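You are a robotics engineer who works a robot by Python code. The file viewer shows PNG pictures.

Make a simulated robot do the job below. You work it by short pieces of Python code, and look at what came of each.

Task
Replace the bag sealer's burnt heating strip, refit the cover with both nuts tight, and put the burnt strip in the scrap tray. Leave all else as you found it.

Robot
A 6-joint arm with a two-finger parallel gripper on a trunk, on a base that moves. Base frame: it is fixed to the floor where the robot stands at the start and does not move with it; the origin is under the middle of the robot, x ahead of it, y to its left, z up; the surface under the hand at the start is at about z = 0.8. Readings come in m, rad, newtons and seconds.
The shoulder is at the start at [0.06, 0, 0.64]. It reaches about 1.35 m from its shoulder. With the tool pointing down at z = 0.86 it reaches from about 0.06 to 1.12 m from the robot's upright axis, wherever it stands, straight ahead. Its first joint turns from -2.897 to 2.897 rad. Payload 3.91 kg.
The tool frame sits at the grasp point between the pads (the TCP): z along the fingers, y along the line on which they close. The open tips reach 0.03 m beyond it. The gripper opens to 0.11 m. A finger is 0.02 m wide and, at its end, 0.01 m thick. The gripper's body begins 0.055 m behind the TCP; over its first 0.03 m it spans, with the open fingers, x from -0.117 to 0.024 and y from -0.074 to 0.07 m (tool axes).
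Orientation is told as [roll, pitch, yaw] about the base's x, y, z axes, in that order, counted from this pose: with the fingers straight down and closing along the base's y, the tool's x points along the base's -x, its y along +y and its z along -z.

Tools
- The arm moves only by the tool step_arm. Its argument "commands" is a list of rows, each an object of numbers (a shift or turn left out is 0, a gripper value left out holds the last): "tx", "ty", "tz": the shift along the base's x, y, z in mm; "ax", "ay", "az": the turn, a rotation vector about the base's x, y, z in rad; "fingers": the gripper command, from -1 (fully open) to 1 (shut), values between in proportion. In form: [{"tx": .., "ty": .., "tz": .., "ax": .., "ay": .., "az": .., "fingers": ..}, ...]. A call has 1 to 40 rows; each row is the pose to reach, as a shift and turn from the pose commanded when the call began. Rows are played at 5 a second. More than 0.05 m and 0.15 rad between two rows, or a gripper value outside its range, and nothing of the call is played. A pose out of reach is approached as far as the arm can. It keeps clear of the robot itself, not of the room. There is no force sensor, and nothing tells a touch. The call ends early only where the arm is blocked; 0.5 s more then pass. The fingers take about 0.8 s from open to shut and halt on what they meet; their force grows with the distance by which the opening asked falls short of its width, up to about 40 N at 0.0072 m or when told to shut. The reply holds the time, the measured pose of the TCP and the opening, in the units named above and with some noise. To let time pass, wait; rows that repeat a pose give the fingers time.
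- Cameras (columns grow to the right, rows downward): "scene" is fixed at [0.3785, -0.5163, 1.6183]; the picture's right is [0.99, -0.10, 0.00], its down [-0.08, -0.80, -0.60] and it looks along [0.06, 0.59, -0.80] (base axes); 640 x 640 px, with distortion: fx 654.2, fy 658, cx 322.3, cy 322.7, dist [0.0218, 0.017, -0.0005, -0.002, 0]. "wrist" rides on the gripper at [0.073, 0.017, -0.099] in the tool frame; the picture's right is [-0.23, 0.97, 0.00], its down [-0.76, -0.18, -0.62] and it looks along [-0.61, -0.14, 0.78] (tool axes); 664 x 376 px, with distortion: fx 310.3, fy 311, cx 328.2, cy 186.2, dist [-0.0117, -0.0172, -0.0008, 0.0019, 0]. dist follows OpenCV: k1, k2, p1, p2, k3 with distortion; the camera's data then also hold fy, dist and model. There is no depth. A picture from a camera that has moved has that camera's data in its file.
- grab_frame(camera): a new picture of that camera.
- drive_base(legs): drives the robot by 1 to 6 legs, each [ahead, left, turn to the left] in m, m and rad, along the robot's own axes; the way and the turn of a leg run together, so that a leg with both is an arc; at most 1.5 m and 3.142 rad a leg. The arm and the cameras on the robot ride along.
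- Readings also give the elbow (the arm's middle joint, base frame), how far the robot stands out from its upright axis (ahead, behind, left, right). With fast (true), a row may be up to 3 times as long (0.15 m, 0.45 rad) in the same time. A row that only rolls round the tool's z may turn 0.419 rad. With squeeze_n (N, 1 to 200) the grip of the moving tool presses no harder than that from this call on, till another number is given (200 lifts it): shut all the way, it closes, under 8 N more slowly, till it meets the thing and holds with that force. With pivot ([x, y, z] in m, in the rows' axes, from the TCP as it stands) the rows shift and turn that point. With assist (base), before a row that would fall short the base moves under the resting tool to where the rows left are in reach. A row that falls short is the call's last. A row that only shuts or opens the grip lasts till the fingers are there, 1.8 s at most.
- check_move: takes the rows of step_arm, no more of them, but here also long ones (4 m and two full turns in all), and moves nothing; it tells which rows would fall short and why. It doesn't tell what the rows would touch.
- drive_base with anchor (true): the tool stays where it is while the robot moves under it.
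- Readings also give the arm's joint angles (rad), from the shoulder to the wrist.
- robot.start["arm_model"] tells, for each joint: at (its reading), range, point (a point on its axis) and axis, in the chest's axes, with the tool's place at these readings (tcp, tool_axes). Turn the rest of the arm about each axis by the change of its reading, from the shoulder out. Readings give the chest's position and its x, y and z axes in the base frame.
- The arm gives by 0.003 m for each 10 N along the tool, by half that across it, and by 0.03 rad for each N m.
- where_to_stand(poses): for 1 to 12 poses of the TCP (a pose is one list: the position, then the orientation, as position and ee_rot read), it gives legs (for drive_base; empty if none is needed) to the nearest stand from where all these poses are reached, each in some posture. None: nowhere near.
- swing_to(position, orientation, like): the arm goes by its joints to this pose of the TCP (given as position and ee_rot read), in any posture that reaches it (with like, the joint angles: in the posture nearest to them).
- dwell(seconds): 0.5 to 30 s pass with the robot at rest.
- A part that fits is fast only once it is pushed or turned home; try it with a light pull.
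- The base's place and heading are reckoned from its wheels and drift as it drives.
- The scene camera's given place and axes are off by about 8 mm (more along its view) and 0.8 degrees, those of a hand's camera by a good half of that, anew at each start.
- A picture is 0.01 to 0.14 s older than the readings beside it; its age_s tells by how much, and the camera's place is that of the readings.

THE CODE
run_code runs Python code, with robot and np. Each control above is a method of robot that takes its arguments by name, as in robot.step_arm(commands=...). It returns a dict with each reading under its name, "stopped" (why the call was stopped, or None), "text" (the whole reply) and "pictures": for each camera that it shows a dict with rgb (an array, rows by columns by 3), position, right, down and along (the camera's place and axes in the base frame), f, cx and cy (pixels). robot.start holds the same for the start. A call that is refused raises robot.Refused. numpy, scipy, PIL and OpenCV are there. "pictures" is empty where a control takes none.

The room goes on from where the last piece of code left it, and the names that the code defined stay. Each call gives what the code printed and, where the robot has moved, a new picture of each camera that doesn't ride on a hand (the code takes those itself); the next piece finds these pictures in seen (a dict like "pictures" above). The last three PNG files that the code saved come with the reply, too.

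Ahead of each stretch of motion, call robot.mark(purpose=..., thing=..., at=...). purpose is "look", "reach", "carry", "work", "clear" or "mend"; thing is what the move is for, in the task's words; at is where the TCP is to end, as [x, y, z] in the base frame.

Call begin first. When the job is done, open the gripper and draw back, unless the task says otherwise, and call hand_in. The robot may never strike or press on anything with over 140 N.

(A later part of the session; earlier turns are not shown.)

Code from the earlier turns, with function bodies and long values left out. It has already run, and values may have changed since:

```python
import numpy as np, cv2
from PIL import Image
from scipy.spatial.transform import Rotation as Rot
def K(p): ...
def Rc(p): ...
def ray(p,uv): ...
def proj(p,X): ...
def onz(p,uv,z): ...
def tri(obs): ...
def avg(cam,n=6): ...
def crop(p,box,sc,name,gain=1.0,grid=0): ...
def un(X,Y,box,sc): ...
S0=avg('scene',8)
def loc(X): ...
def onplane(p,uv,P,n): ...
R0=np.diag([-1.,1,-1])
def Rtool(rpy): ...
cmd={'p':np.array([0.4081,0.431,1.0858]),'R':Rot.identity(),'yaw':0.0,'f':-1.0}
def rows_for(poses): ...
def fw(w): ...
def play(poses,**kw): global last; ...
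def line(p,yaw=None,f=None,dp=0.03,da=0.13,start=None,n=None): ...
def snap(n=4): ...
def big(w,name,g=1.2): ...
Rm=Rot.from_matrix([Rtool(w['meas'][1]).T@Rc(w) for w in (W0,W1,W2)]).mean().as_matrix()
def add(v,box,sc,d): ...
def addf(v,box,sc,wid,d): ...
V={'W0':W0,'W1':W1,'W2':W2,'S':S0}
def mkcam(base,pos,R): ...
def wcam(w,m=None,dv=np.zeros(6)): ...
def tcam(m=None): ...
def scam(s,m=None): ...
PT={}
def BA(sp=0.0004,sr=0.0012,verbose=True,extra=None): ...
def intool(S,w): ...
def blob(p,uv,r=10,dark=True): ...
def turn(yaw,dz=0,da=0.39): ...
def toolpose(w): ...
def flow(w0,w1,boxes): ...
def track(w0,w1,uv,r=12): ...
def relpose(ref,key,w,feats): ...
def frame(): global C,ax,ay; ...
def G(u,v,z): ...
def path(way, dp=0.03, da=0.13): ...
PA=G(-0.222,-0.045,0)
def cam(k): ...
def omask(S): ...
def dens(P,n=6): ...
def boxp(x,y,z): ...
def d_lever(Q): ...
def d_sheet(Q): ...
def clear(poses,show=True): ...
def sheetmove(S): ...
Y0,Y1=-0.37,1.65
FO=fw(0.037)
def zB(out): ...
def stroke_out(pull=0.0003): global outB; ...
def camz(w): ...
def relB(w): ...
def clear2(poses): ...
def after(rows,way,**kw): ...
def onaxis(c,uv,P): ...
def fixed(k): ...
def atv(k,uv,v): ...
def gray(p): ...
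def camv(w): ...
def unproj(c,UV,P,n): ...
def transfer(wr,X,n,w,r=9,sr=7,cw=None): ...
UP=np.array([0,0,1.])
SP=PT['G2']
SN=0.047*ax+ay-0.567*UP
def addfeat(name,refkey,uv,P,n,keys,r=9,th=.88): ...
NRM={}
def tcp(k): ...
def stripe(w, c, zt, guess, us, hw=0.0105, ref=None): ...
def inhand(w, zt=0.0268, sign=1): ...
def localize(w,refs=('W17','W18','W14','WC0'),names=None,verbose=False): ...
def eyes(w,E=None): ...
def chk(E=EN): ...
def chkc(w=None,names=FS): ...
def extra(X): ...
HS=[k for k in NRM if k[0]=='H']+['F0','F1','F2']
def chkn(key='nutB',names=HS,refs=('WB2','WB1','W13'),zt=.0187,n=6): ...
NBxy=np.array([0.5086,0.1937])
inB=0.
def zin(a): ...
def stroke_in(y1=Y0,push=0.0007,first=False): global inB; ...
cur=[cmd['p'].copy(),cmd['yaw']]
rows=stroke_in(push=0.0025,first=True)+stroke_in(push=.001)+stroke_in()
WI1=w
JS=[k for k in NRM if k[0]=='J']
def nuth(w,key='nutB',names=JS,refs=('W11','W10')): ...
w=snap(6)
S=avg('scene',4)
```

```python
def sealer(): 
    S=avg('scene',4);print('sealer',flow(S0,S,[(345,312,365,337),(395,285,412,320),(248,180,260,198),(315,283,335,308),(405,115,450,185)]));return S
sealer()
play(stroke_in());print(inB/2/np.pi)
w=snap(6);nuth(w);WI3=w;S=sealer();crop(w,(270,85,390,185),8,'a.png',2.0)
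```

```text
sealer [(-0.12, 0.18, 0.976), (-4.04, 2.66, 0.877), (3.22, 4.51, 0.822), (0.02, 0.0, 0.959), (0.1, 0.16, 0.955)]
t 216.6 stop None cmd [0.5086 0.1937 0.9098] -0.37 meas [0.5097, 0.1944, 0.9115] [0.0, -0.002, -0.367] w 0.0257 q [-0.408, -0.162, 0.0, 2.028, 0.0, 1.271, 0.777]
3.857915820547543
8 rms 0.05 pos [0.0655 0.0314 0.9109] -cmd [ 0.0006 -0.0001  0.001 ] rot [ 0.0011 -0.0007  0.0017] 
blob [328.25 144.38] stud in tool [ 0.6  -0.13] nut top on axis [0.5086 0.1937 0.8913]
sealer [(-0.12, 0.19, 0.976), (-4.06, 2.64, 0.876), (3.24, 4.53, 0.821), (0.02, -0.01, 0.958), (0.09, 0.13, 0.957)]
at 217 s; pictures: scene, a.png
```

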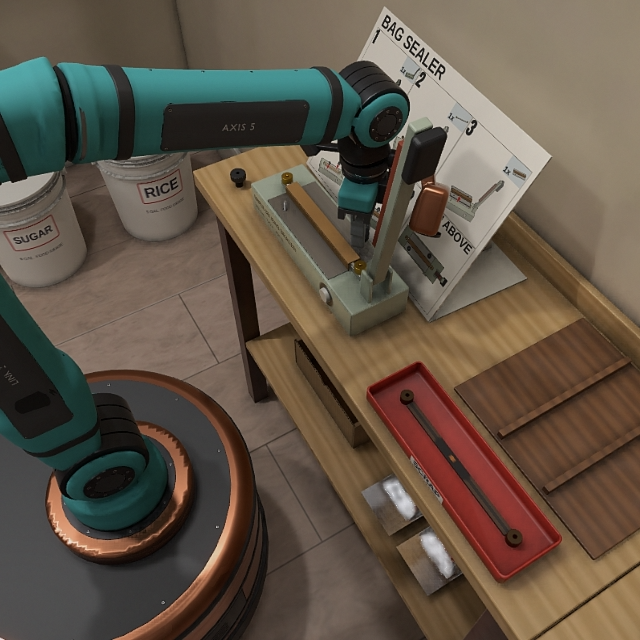

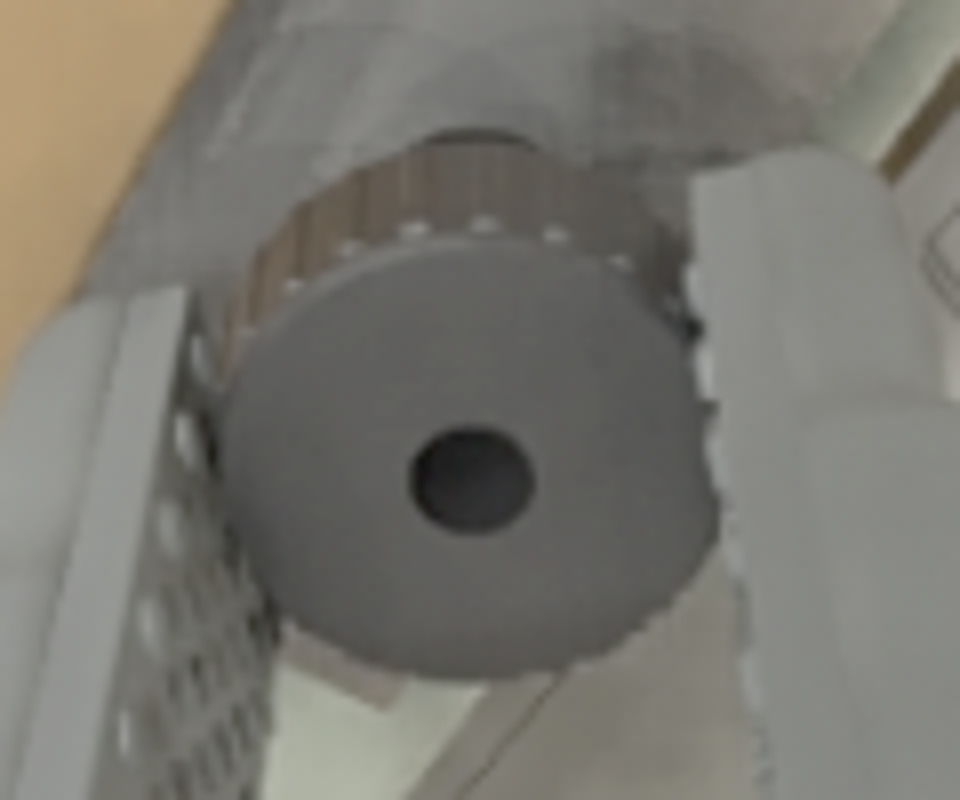

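```python
def knurl(w):
    # angular phase of the ribs on the nut's flank, in the tool frame
    b,_=blob(w,(328.5,145),14);c=tcam();ctr=onplane(c,b,np.array([0.0002,0,0]),np.array([1.,0,0]))
    g=w['rgb'].astype(np.float32).mean(2);th=np.radians(np.arange(-28,52,.5));prof=0
    for dz in(.002,.004,.006,.008):
        m=proj(c,ctr+np.c_[.0137*np.cos(th),.0137*np.sin(th),dz+0*th]).astype(np.float32);prof=prof+cv2.remap(g,m[None,:,0],m[None,:,1],cv2.INTER_CUBIC)[0]
    prof=prof-np.polyval(np.polyfit(th,prof,3),th);return th,prof
def yawlag(w):
    Rt=Rc(w)@Rm.T;y=Rot.from_matrix(Rt@R0).as_euler('xyz')[2];f=lambda a:(a-w['cmd'][1]+np.pi)%(2*np.pi)-np.pi
    return round(f(y),4),round(f(w['meas'][1][2]),4)
P=np.r_[NBxy,0.9103]
play([(cur[0],cur[1],FO)]+line(P,Y1,FO,da=.41,start=(cur[0],cur[1],FO))+[(P,Y1,1.)])
TW=[snap(6)];print(yawlag(TW[0]));nuth(TW[0],names=HS,refs=('WB2','WB1','W13'))
for y in(1.0,0.35,-0.3):
    play(line(P-[0,0,.0004],y,da=.33));TW.append(snap(6));lg=yawlag(TW[-1]);print(lg,blob(TW[-1],(328.5,145),14)[0])
    if np.mean(lg)>0.006: break
def strip(ws,name):
    ims=[cv2.resize((255*(w['rgb'][95:175,285:372]/255.)**.45).astype(np.uint8),None,fx=5,fy=5,interpolation=cv2.INTER_CUBIC) for w in ws]
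    while len(ims)%3: ims.append(ims[0]*0)
    Image.fromarray(np.vstack([np.hstack(ims[i:i+3]) for i in range(0,len(ims),3)])).save(name)
strip(TW,'a.png');S=sealer()
```

```text
t 218.9 stop None cmd [0.5086 0.1937 0.9103] 1.65 meas [0.5091, 0.1948, 0.9117] [-0.002, 0.001, 1.655] w 0.0258 q [-0.408, -0.162, 0.0, 2.028, 0.0, 1.272, -1.246]
(np.float64(0.0029), 0.005)
14 rms 0.05 pos [0.0646 0.0313 0.9103] -cmd [ 0.0002  0.0006 -0.    ] rot [-0.0002 -0.0008  0.0027] 
blob [328.68 145.1 ] stud in tool [0.62 0.23] nut top on axis [0.5089 0.1937 0.8914]
t 219.9 stop None cmd [0.5086 0.1937 0.9099] 1.0 meas [0.5093, 0.1948, 0.9116] [-0.001, 0.001, 0.995] w 0.0258 q [-0.41, -0.162, 0.0, 2.028, -0.002, 1.272, -0.585]
(np.float64(-0.0067), -0.005) [328.67943447 145.13683907]
t 220.8 stop None cmd [0.5086 0.1937 0.9099] 0.35 meas [0.5094, 0.1947, 0.9115] [-0.002, 0.001, 0.344] w 0.0258 q [-0.41, -0.162, 0.0, 2.028, -0.002, 1.274, 0.065]
(np.float64(-0.0044), -0.006) [328.80483829 145.04284038]
t 221.7 stop None cmd [0.5086 0.1937 0.9099] -0.3 meas [0.5094, 0.1946, 0.9114] [-0.002, 0.002, -0.299] w 0.0258 q [-0.408, -0.162, 0.0, 2.028, -0.002, 1.274, 0.707]
(np.float64(0.0002), 0.001) [328.41264398 144.93192701]
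sealer [(-0.15, 0.2, 0.976), (-0.63, 0.15, 0.888), (3.26, 4.59, 0.819), (0.02, 0.01, 0.958), (0.13, 0.1, 0.946)]
at 222 s; pictures: scene, a.png
```

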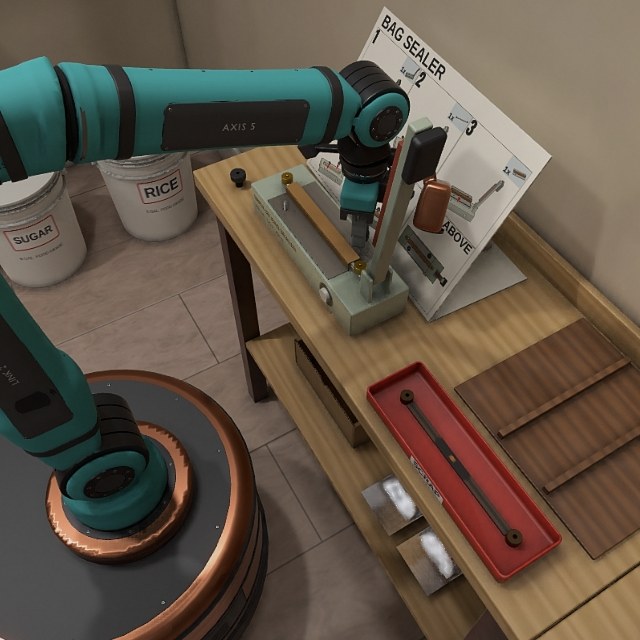

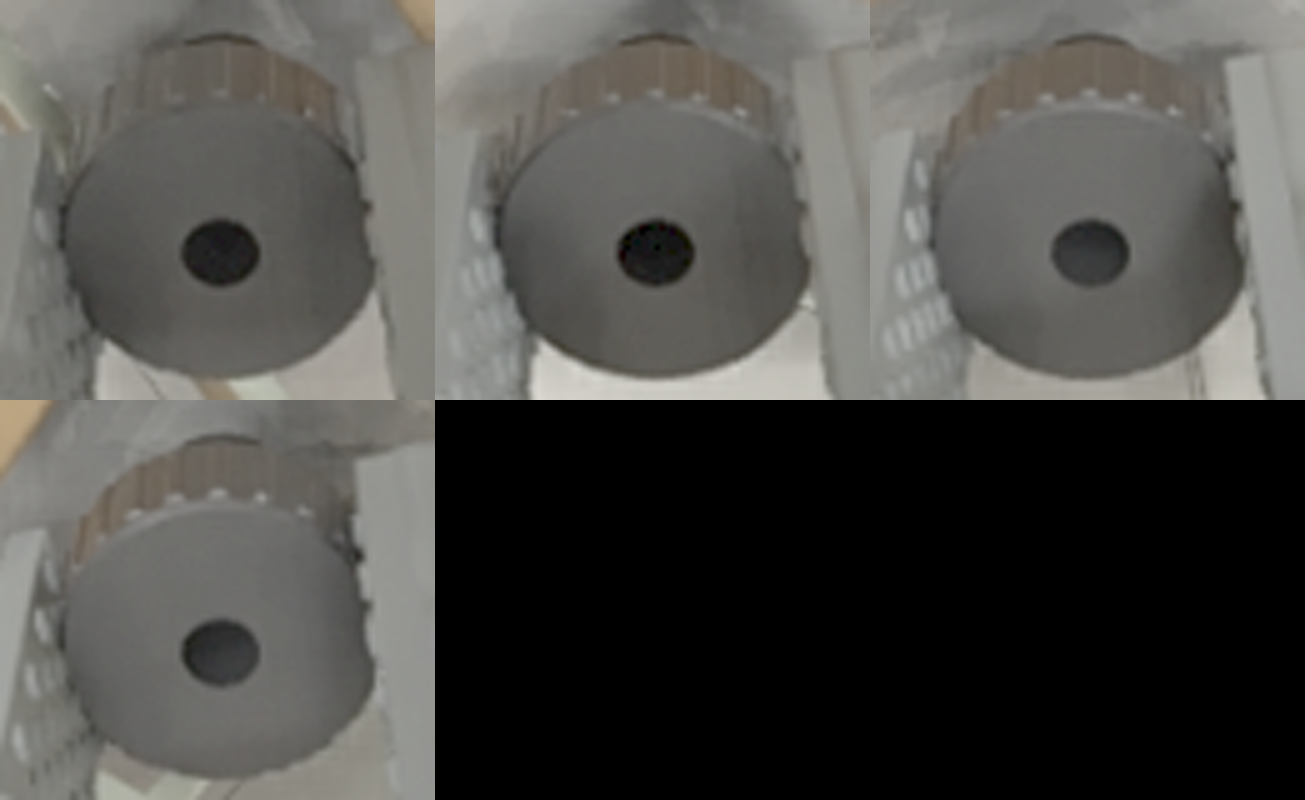

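```python
w=TW[-1];nuth(w)
print(flow(V['W11'],w,[(145,78,168,100),(208,130,230,148),(170,170,195,195),(105,165,130,190),(525,22,550,48),(503,88,528,112),(312,130,345,162)]))
c=cam('W11')
for k in('C3','R3','Jc','J0','nutB'): print(k,(proj(c,PT[k]+[0,0,.001])-proj(c,PT[k])).round(2))
ims=[cv2.resize((255*(q['rgb'][60:200,140:390]/255.)**.6).astype(np.uint8),None,fx=5,fy=5,interpolation=cv2.INTER_CUBIC) for q in(V['W11'],w)]
Image.fromarray(np.vstack(ims)).save('a.png')
ims=[cv2.resize((255*(q['rgb'][165:345,240:420]/255.)**.8).astype(np.uint8),None,fx=4,fy=4,interpolation=cv2.INTER_CUBIC) for q in(S0,S)]
Image.fromarray(np.hstack(ims)).save('b.png')
```

```text
8 rms 0.06 pos [0.065  0.0312 0.9109] -cmd [0.0002 0.0003 0.001 ] rot [-0.0036  0.0006  0.0014] 
blob [328.41 144.93] stud in tool [ 0.08 -0.22] nut top on axis [0.5086 0.1937 0.8908]
[(-0.88, -2.39, 0.955), (-5.68, -4.53, 0.901), (-0.42, -2.56, 0.996), (-0.64, -2.02, 0.985), (0.66, -1.31, 0.994), (0.36, -1.16, 0.998), (-0.55, -2.09, 0.997)]
C3 [[-0.94  0.81]]
R3 [[-0.61  1.09]]
Jc [[-0.64  1.05]]
J0 [[1.05 0.5 ]]
nutB [[-0.    1.26]]
at 222 s; pictures: a.png, b.png
```

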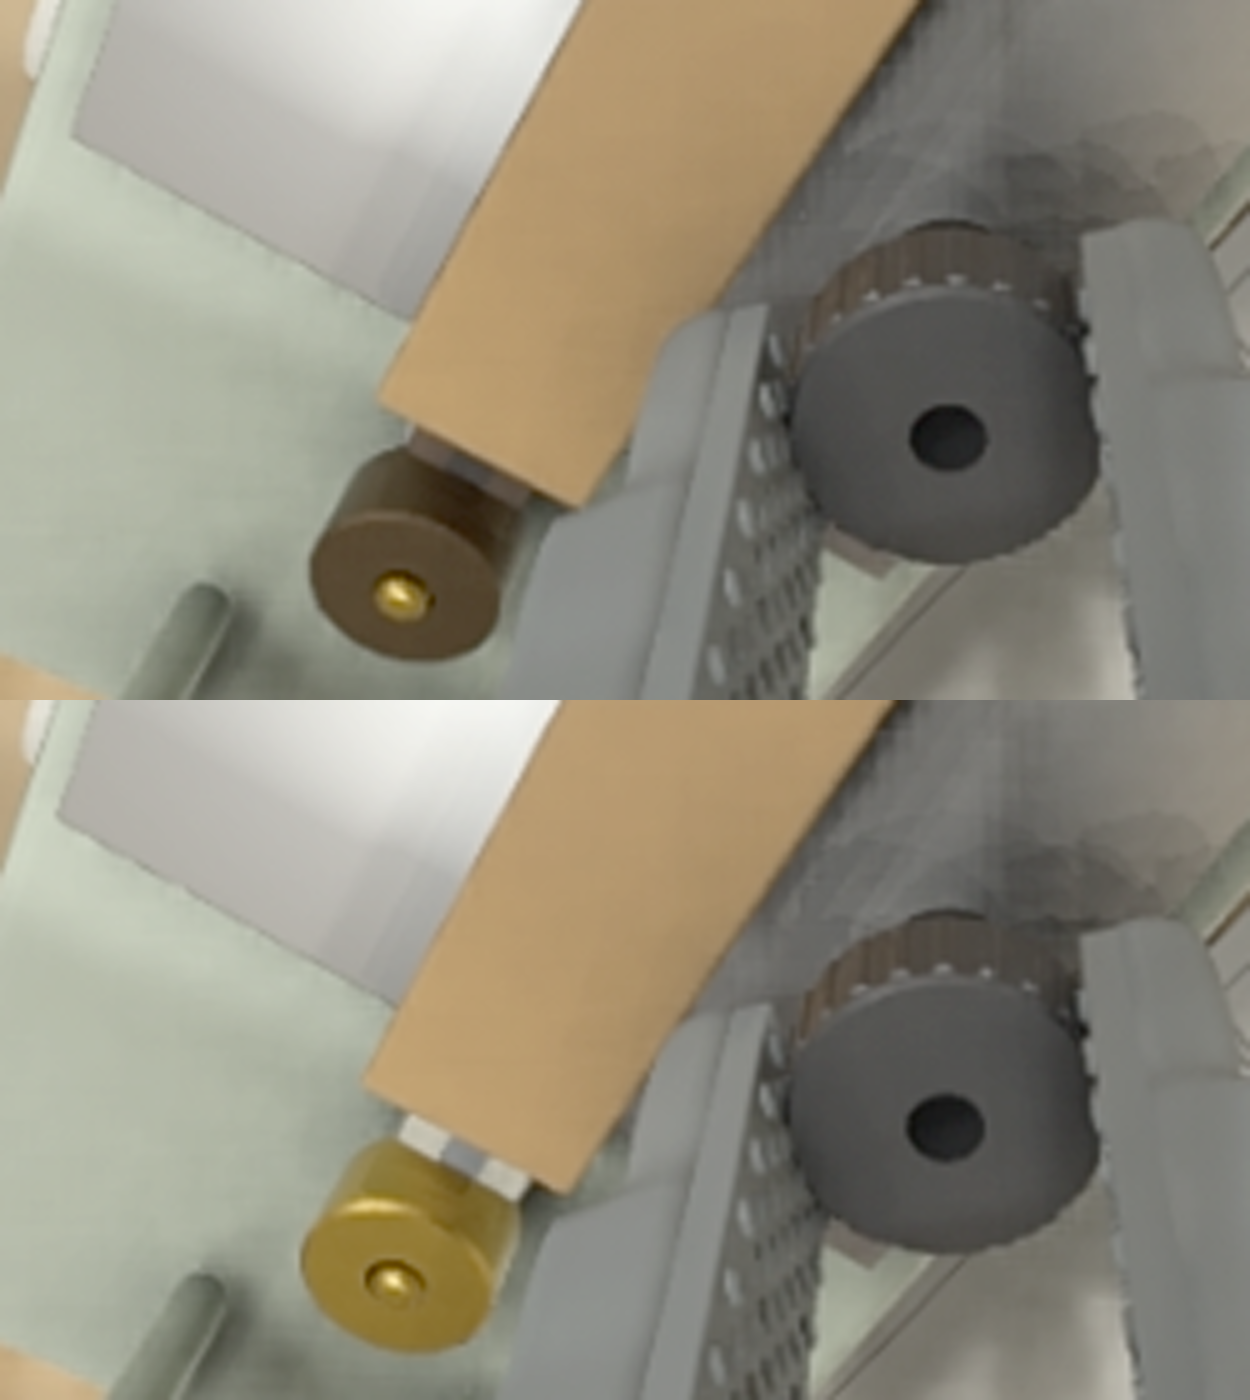

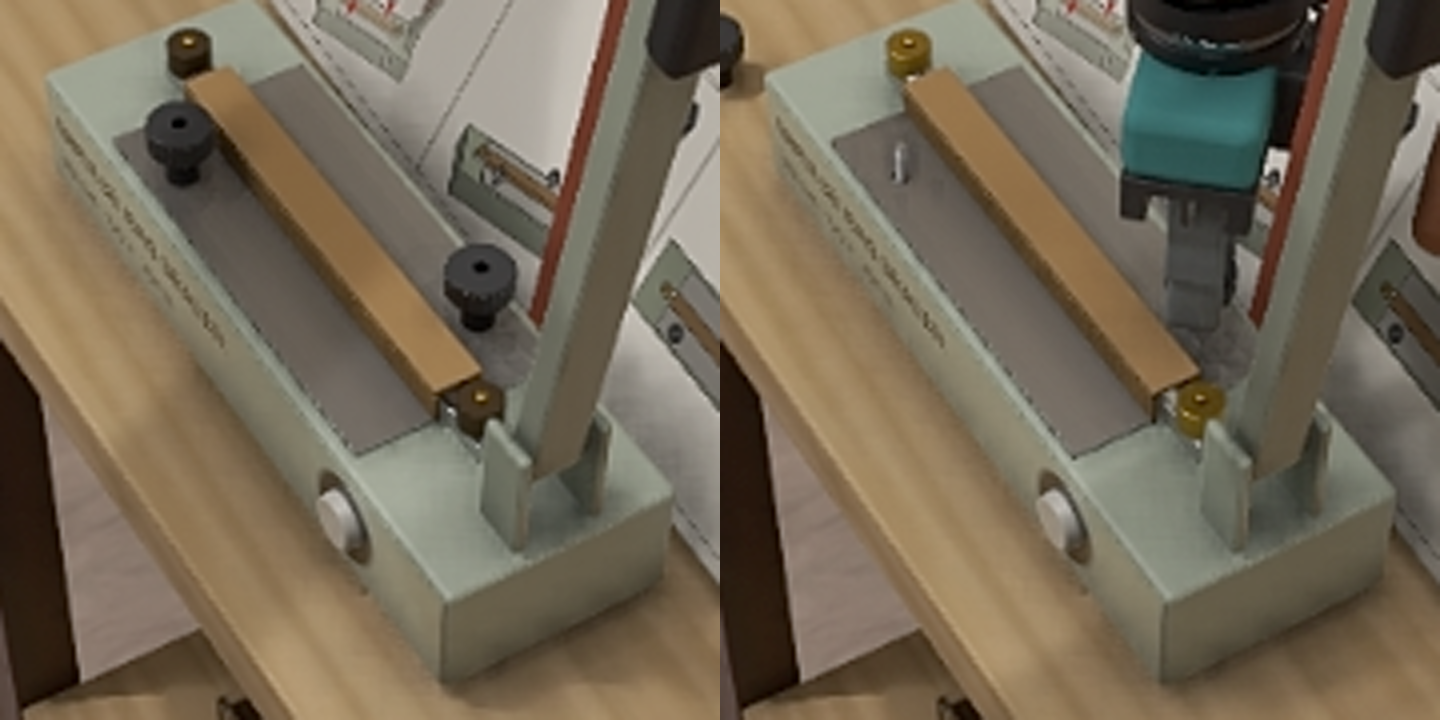

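```python
def regripB():
    P=np.r_[NBxy,0.9100];p0,y0=cmd['p'].copy(),cmd['yaw']
    play([(p0,y0,FO)]+line(P,Y1,FO,da=.41,start=(p0,y0,FO))+[(P,Y1,1.)]);return P
P=regripB()
TW=[snap(6)];print(yawlag(TW[0]))
for y in(1.15,0.65,0.15,-0.3):
    play(line(P-[0,0,.0003],y,da=.26));TW.append(snap(6));lg=yawlag(TW[-1]);print(lg,blob(TW[-1],(328.5,145),14)[0])
    if np.mean(lg)>0.004: break
strip(TW,'a.png');S=sealer()
```

```text
t 224.0 stop None cmd [0.5086 0.1937 0.91  ] 1.65 meas [0.5099, 0.194, 0.909] [0.005, 0.002, 1.656] w 0.0263 q [-0.408, -0.161, 0.0, 2.026, 0.0, 1.278, -1.246]
(np.float64(0.0041), 0.006)
t 225.0 stop None cmd [0.5086 0.1937 0.9097] 1.15 meas [0.5102, 0.1939, 0.9089] [0.004, 0.003, 1.155] w 0.0263 q [-0.408, -0.161, 0.0, 2.026, 0.002, 1.276, -0.747]
(np.float64(0.0021), 0.005) [328.50911282 144.39802681]
t 225.8 stop None cmd [0.5086 0.1937 0.9097] 0.65 meas [0.5103, 0.1944, 0.9096] [0.003, 0.001, 0.656] w 0.0263 q [-0.407, -0.161, 0.0, 2.028, 0.003, 1.274, -0.25]
(np.float64(0.0037), 0.006) [328.69326506 144.24223028]
sealer [(-0.14, 0.2, 0.975), (-0.21, -0.05, 0.929), (3.23, 4.52, 0.819), (0.02, -0.0, 0.959), (0.79, 0.69, 0.777)]
at 226 s; pictures: scene, a.png
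```

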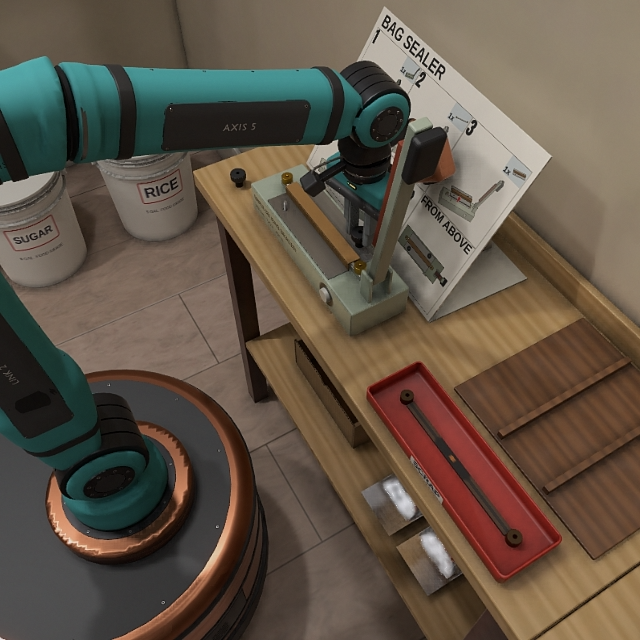

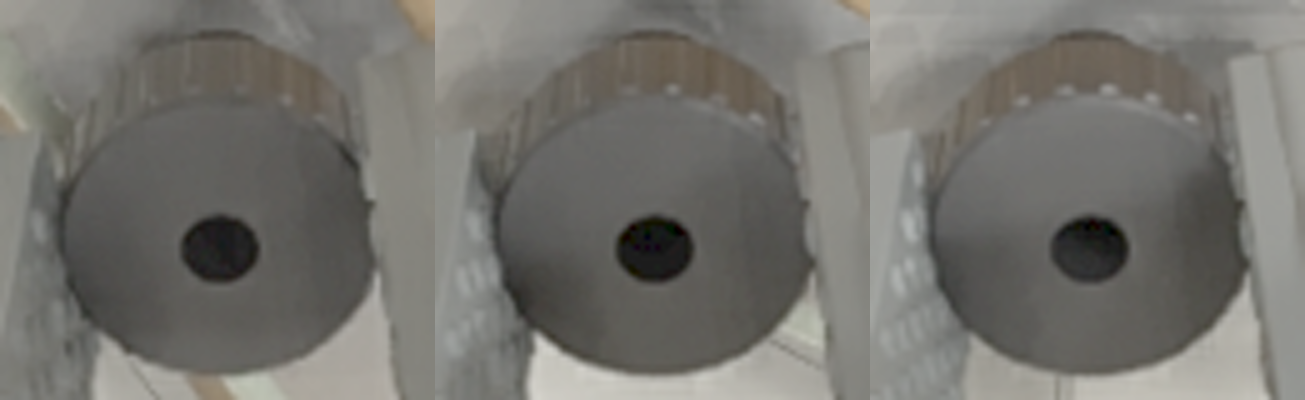

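```python
for y in(0.257,-0.136):
    play(line(P-[0,0,.0003],y,da=.2));TW.append(snap(6));lg=yawlag(TW[-1]);print(lg,blob(TW[-1],(328.5,145),14)[0])
    if np.mean(lg)>0.014: break
strip(TW,'a.png');S=sealer()
```

```text
t 226.7 stop None cmd [0.5086 0.1937 0.9097] 0.257 meas [0.5103, 0.1942, 0.9095] [0.004, -0.002, 0.263] w 0.0263 q [-0.408, -0.162, 0.0, 2.028, 0.003, 1.272, 0.143]
(np.float64(0.0057), 0.006) [328.57592902 144.19429086]
t 227.6 stop None cmd [0.5086 0.1937 0.9097] -0.136 meas [0.5102, 0.1939, 0.9095] [0.002, -0.003, -0.125] w 0.0263 q [-0.407, -0.162, 0.0, 2.03, 0.002, 1.269, 0.532]
(np.float64(0.0087), 0.011) [328.53172282 144.23095995]
sealer [(-0.07, 0.14, 0.977), (-0.11, -0.06, 0.933), (3.17, 4.34, 0.814), (-0.01, -0.01, 0.96), (0.2, -0.2, 0.892)]
at 228 s; pictures: scene, a.png
```

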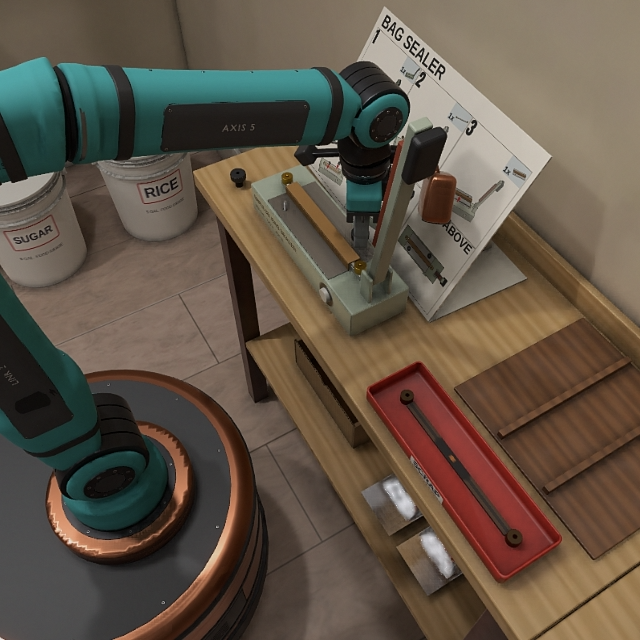

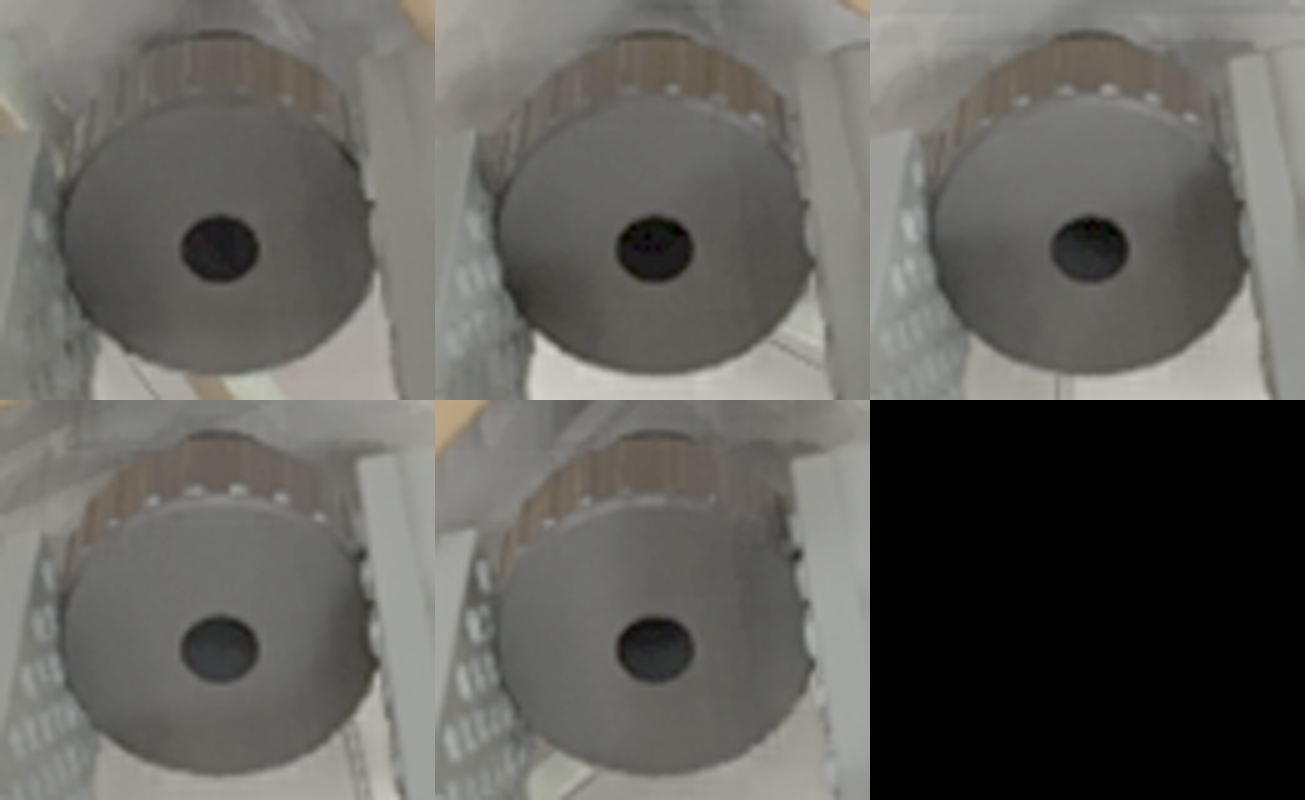

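```python
for y in(-0.27,-0.385):
    play(line(P-[0,0,.0003],y,da=.2));TW.append(snap(6));lg=yawlag(TW[-1]);print(lg,blob(TW[-1],(328.5,145),14)[0])
    if np.mean(lg)>0.022: break
strip(TW[1:],'a.png');S=sealer();nuth(TW[-1])
```

```text
t 228.3 stop None cmd [0.5086 0.1937 0.9097] -0.27 meas [0.5102, 0.1939, 0.9095] [0.004, -0.002, -0.255] w 0.0263 q [-0.407, -0.164, 0.0, 2.03, 0.002, 1.267, 0.665]
(np.float64(0.0111), 0.015) [328.32404026 144.27109392]
t 228.9 stop None cmd [0.5086 0.1937 0.9097] -0.385 meas [0.509, 0.1939, 0.9103] [0.006, -0.005, -0.38] w 0.0263 q [-0.408, -0.164, 0.0, 2.032, -0.002, 1.267, 0.787]
(np.float64(0.0034), 0.005) [328.29071129 144.30764993]
sealer [(-0.12, 0.17, 0.977), (-3.96, 2.52, 0.877), (3.16, 4.35, 0.816), (-0.01, -0.02, 0.959), (0.04, 0.18, 0.958)]
8 rms 0.07 pos [0.0655 0.0312 0.9103] -cmd [ 0.0005 -0.0002  0.0006] rot [ 0.0052 -0.0038  0.0072] 
blob [328.29 144.31] stud in tool [ 0.55 -0.07] nut top on axis [0.5086 0.1936 0.8906]
at 229 s; pictures: scene, a.png
```

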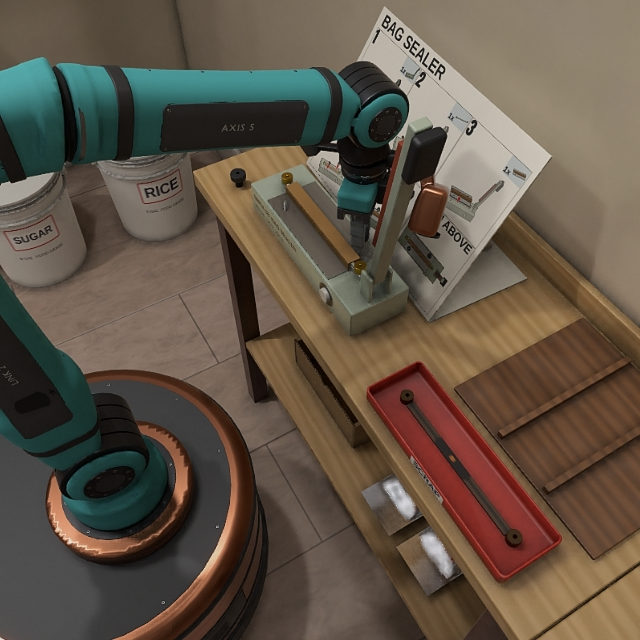

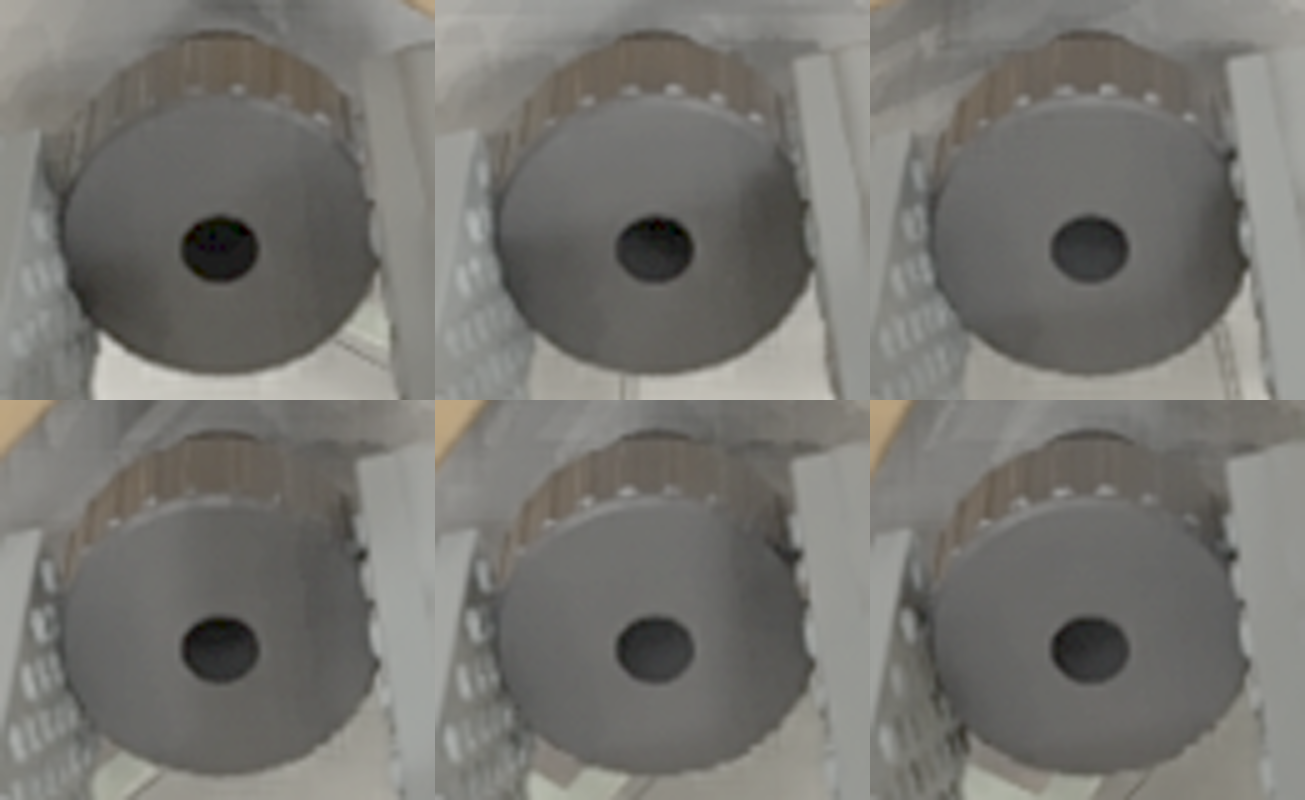

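```python
P=regripB()
TW=[snap(6)];print(yawlag(TW[0]))
for y in(1.257,0.864):
    play(line(P-[0,0,.0003],y,da=.14));TW.append(snap(6));lg=yawlag(TW[-1]);print(lg,blob(TW[-1],(328.5,145),14)[0])
    if np.mean(lg)>0.016: break
strip(TW,'a.png');S=sealer()
```

```text
t 231.2 stop None cmd [0.5086 0.1937 0.91  ] 1.65 meas [0.5089, 0.1948, 0.9097] [0.001, -0.002, 1.652] w 0.0263 q [-0.408, -0.161, 0.0, 2.028, 0.0, 1.274, -1.243]
(np.float64(0.0007), 0.002)
t 232.3 stop None cmd [0.5086 0.1937 0.9097] 1.257 meas [0.5091, 0.1948, 0.9096] [0.004, 0.001, 1.271] w 0.0263 q [-0.408, -0.161, 0.0, 2.028, 0.002, 1.274, -0.862]
(np.float64(0.0125), 0.014) [328.66451519 144.84980782]
t 233.4 stop None cmd [0.5086 0.1937 0.9097] 0.864 meas [0.5093, 0.1946, 0.9096] [0.005, 0.0, 0.875] w 0.0263 q [-0.408, -0.161, 0.0, 2.028, 0.002, 1.274, -0.468]
(np.float64(0.0089), 0.011) [328.74655824 144.98502033]
sealer [(-0.13, 0.2, 0.976), (-0.12, -0.04, 0.937), (3.17, 4.29, 0.816), (-0.02, -0.03, 0.959), (0.84, 0.49, 0.858)]
at 233 s; pictures: scene, a.png
```

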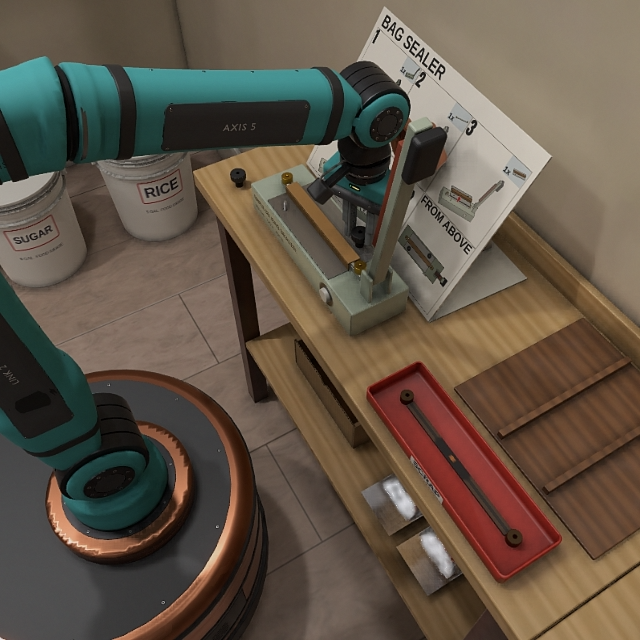

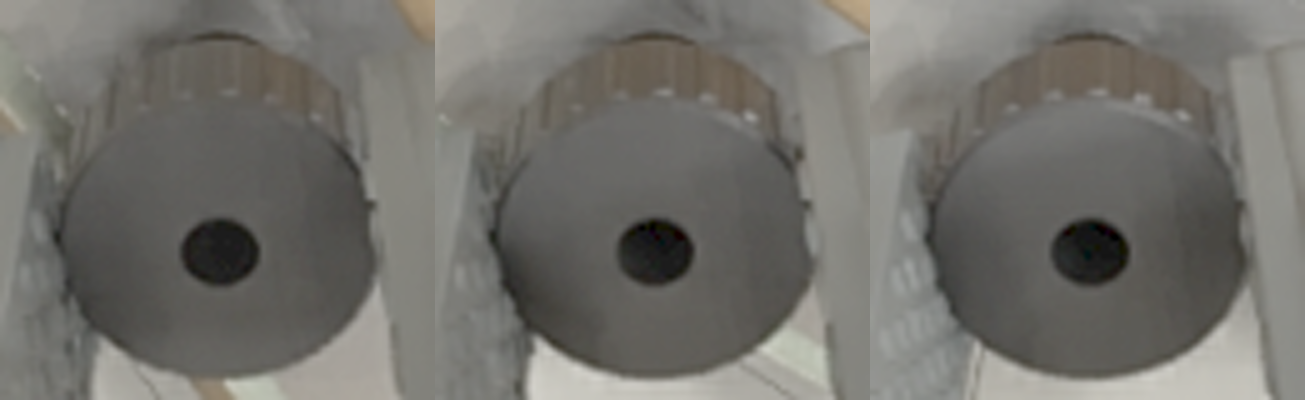

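```python
for y in(0.471,0.078,-0.315):
    play(line(P-[0,0,.0003],y,da=.14));TW.append(snap(6));lg=yawlag(TW[-1]);print(lg,blob(TW[-1],(328.5,145),14)[0])
    if np.mean(lg)>0.018: break
strip(TW,'a.png');S=sealer()
if cmd['yaw']<-.2: nuth(TW[-1])
```

```text
t 234.4 stop None cmd [0.5086 0.1937 0.9097] 0.471 meas [0.5093, 0.1944, 0.9096] [0.002, 0.0, 0.485] w 0.0254 q [-0.408, -0.161, 0.0, 2.028, 0.002, 1.274, -0.077]
(np.float64(0.0125), 0.014) [328.62990755 145.36084764]
t 235.5 stop None cmd [0.5086 0.1937 0.9097] 0.078 meas [0.5098, 0.1934, 0.9093] [0.0, 0.0, 0.09] w 0.0254 q [-0.408, -0.161, 0.0, 2.028, 0.0, 1.272, 0.318]
(np.float64(0.0124), 0.012) [328.07047961 144.60814401]
t 236.5 stop None cmd [0.5086 0.1937 0.9097] -0.315 meas [0.5093, 0.1933, 0.9093] [-0.003, 0.001, -0.296] w 0.0261 q [-0.408, -0.161, 0.0, 2.03, -0.002, 1.272, 0.707]
(np.float64(0.0152), 0.019) [328.38818054 145.59774932]
sealer [(-0.12, 0.19, 0.977), (-0.63, 0.13, 0.889), (3.15, 4.3, 0.817), (-0.03, -0.01, 0.959), (0.14, 0.07, 0.946)]
8 rms 0.06 pos [0.0649 0.0312 0.9101] -cmd [0.0002 0.0003 0.0004] rot [-0.0038  0.0005  0.0171] 
blob [328.39 145.6 ] stud in tool [ 0.07 -0.26] nut top on axis [0.5087 0.1937 0.8905]
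at 236 s; pictures: scene, a.png
```

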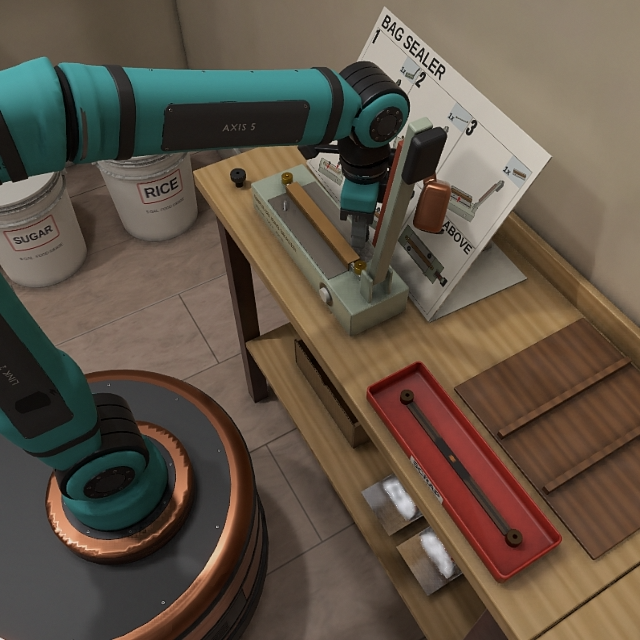

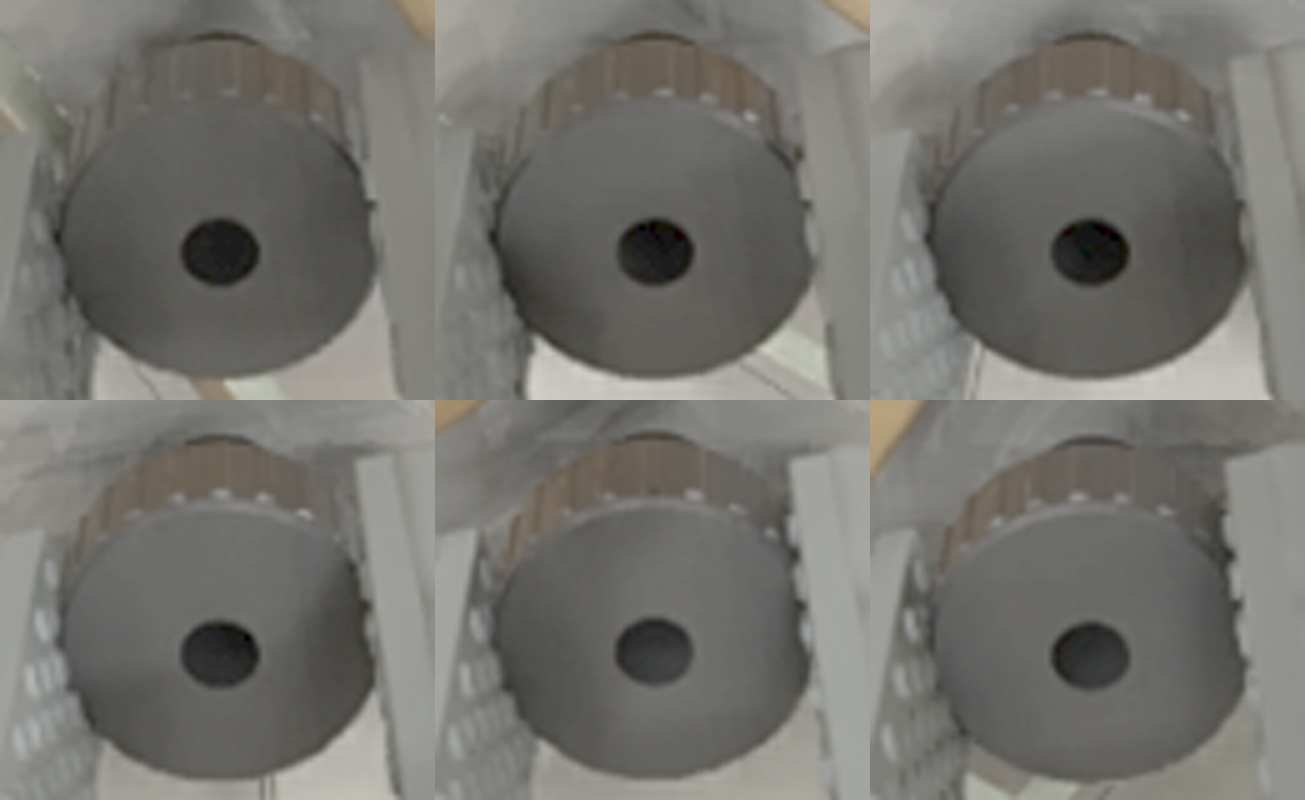

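```python
play(line(P-[0,0,.0003],-0.385,da=.04));TW.append(snap(8));print(yawlag(TW[-1]),blob(TW[-1],(328.5,145),14)[0])
def ribphase(w):
    b,_=blob(w,(328.5,145),14);c=tcam();ctr=onplane(c,b,np.array([0.0002,0,0]),np.array([1.,0,0]))
    g=w['rgb'].astype(np.float32).mean(2);th=np.radians(np.arange(-30,50,.5));out=[]
    profs=[]
    for rr,dzs in((.0137,(0.0006,.001)),(.0137,(.003,.005,.007,.009))):
        prof=0
        for dz in dzs:
            m=proj(c,ctr+np.c_[rr*np.cos(th),rr*np.sin(th),dz+0*th]).astype(np.float32);prof=prof+cv2.remap(g,m[None,:,0],m[None,:,1],cv2.INTER_CUBIC)[0]
        prof=prof-np.polyval(np.polyfit(th,prof,4),th);wn=np.hanning(len(th));profs.append(prof)
        Ns=np.arange(14,36,.5);A=[abs((prof*wn*np.exp(1j*N*th)).sum()) for N in Ns]
        z=(prof*wn*np.exp(1j*24*th)).sum();out.append((Ns[np.argmax(A)],round(np.angle(z)/24,3)))
    return out
for w in TW: print(round(w['cmd'][1],3),w['meas'][2],ribphase(w))
strip(TW[-3:],'a.png')
```

```text
t 237.2 stop None cmd [0.5086 0.1937 0.9097] -0.385 meas [0.5093, 0.1933, 0.9093] [-0.001, 0.002, -0.365] w 0.0261 q [-0.408, -0.162, 0.0, 2.03, -0.002, 1.272, 0.775]
(np.float64(0.0191), 0.02) [328.36787136 145.61903073]
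1.65 0.0263 [(np.float64(25.5), np.float64(0.021)), (np.float64(19.0), np.float64(0.028))]
1.257 0.0263 [(np.float64(25.0), np.float64(0.012)), (np.float64(19.5), np.float64(0.033))]
0.864 0.0263 [(np.float64(25.0), np.float64(0.004)), (np.float64(20.0), np.float64(0.021))]
0.471 0.0254 [(np.float64(25.5), np.float64(-0.029)), (np.float64(21.0), np.float64(-0.027))]
0.078 0.0254 [(np.float64(14.0), np.float64(-0.047)), (np.float64(20.0), np.float64(-0.093))]
-0.315 0.0261 [(np.float64(25.0), np.float64(-0.104)), (np.float64(20.0), np.float64(0.101))]
-0.385 0.0261 [(np.float64(25.0), np.float64(-0.107)), (np.float64(21.0), np.float64(0.103))]
at 237 s; pictures: scene, a.png
```

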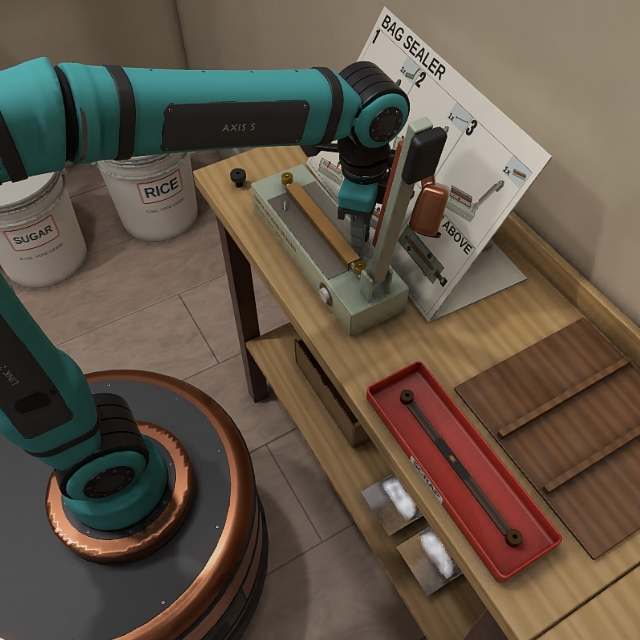

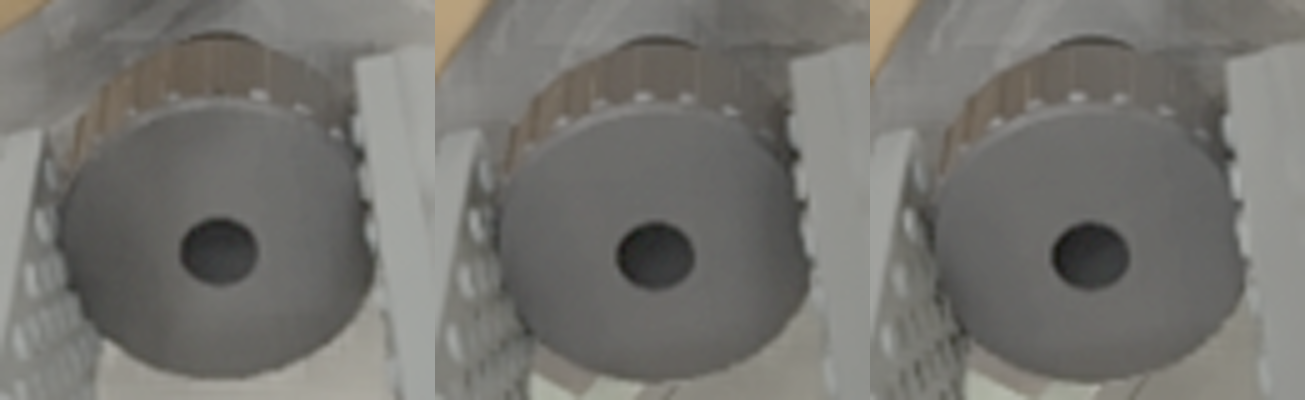

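```python
GA=PA+[0.0002,0.0002,.8472];YA=1.95
p1=cmd['p'].copy()
r1=[(p1+[0,0,.0003],-0.368,fw(.040))]
r2=after(r1,[(p1+[0,0,.024],-0.36,None),(G(0.035,0.018,0.95),-0.15,None),(G(-0.05,-0.01,0.958),0.5,None),(G(-0.14,-0.035,0.955),1.2,fw(.042)),(G(-0.205,-0.044,0.925),1.75,None),(GA+[0,0,.028],YA,None)],dp=0.03,da=.135)
clear2(r1+r2+[(GA,YA,1)])
robot.mark(purpose='clear',thing='right cover nut',at=(p1+[0,0,.024]).tolist())
play(r1+r2[:1])
robot.mark(purpose='reach',thing='left cover nut',at=GA.tolist())
play(r2[1:])
w=snap(6);big(w,'a.png',1.3)
c=wcam(w);pr=proj(c,PA+[0,0,.8285])[0];b,ar=blob(w,pr,11);print(pr,b,(onz(c,b,.8285)-PA).round(4))
S=avg('scene',8)
ims=[cv2.resize((255*(q['rgb'][215:285,330:390]/255.)**.7).astype(np.uint8),None,fx=11,fy=11,interpolation=cv2.INTER_CUBIC) for q in(S0,S)]
Image.fromarray(np.hstack(ims)).save('b.png');print(blob(S0,(360,231.3),4),blob(S,(360,231.3),4))
```

```text
{('housing', 'lever'): (0.0136, 0, -0.37), ('body', 'lever'): (0.0273, 0, -0.37)}
forearm-lever (0.063, 0)
t 238.4 stop None cmd [0.5086 0.1937 0.9317] -0.362 meas [0.5084, 0.1941, 0.9315] [-0.003, 0.002, -0.363] w 0.04 q [-0.41, -0.169, 0.0, 1.995, -0.002, 1.314, 0.773]
t 243.0 stop None cmd [0.318  0.4215 0.8752] 1.95 meas [0.3189, 0.4233, 0.8743] [0.003, 0.003, 1.955] w 0.0421 q [-1.025, -0.134, 0.0, 2.068, -0.003, 1.21, -0.929]
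[330.12728765 115.86040543] [330.7947537  115.70865038] [-3.000e-04 -1.000e-04  8.285e-01]
(array([359.8094608 , 231.40555739]), np.float64(8.997023809523808)) (array([359.81448332, 231.4987795 ]), np.float64(8.970802919708028))
at 243 s; pictures: scene, a.png, b.png
```

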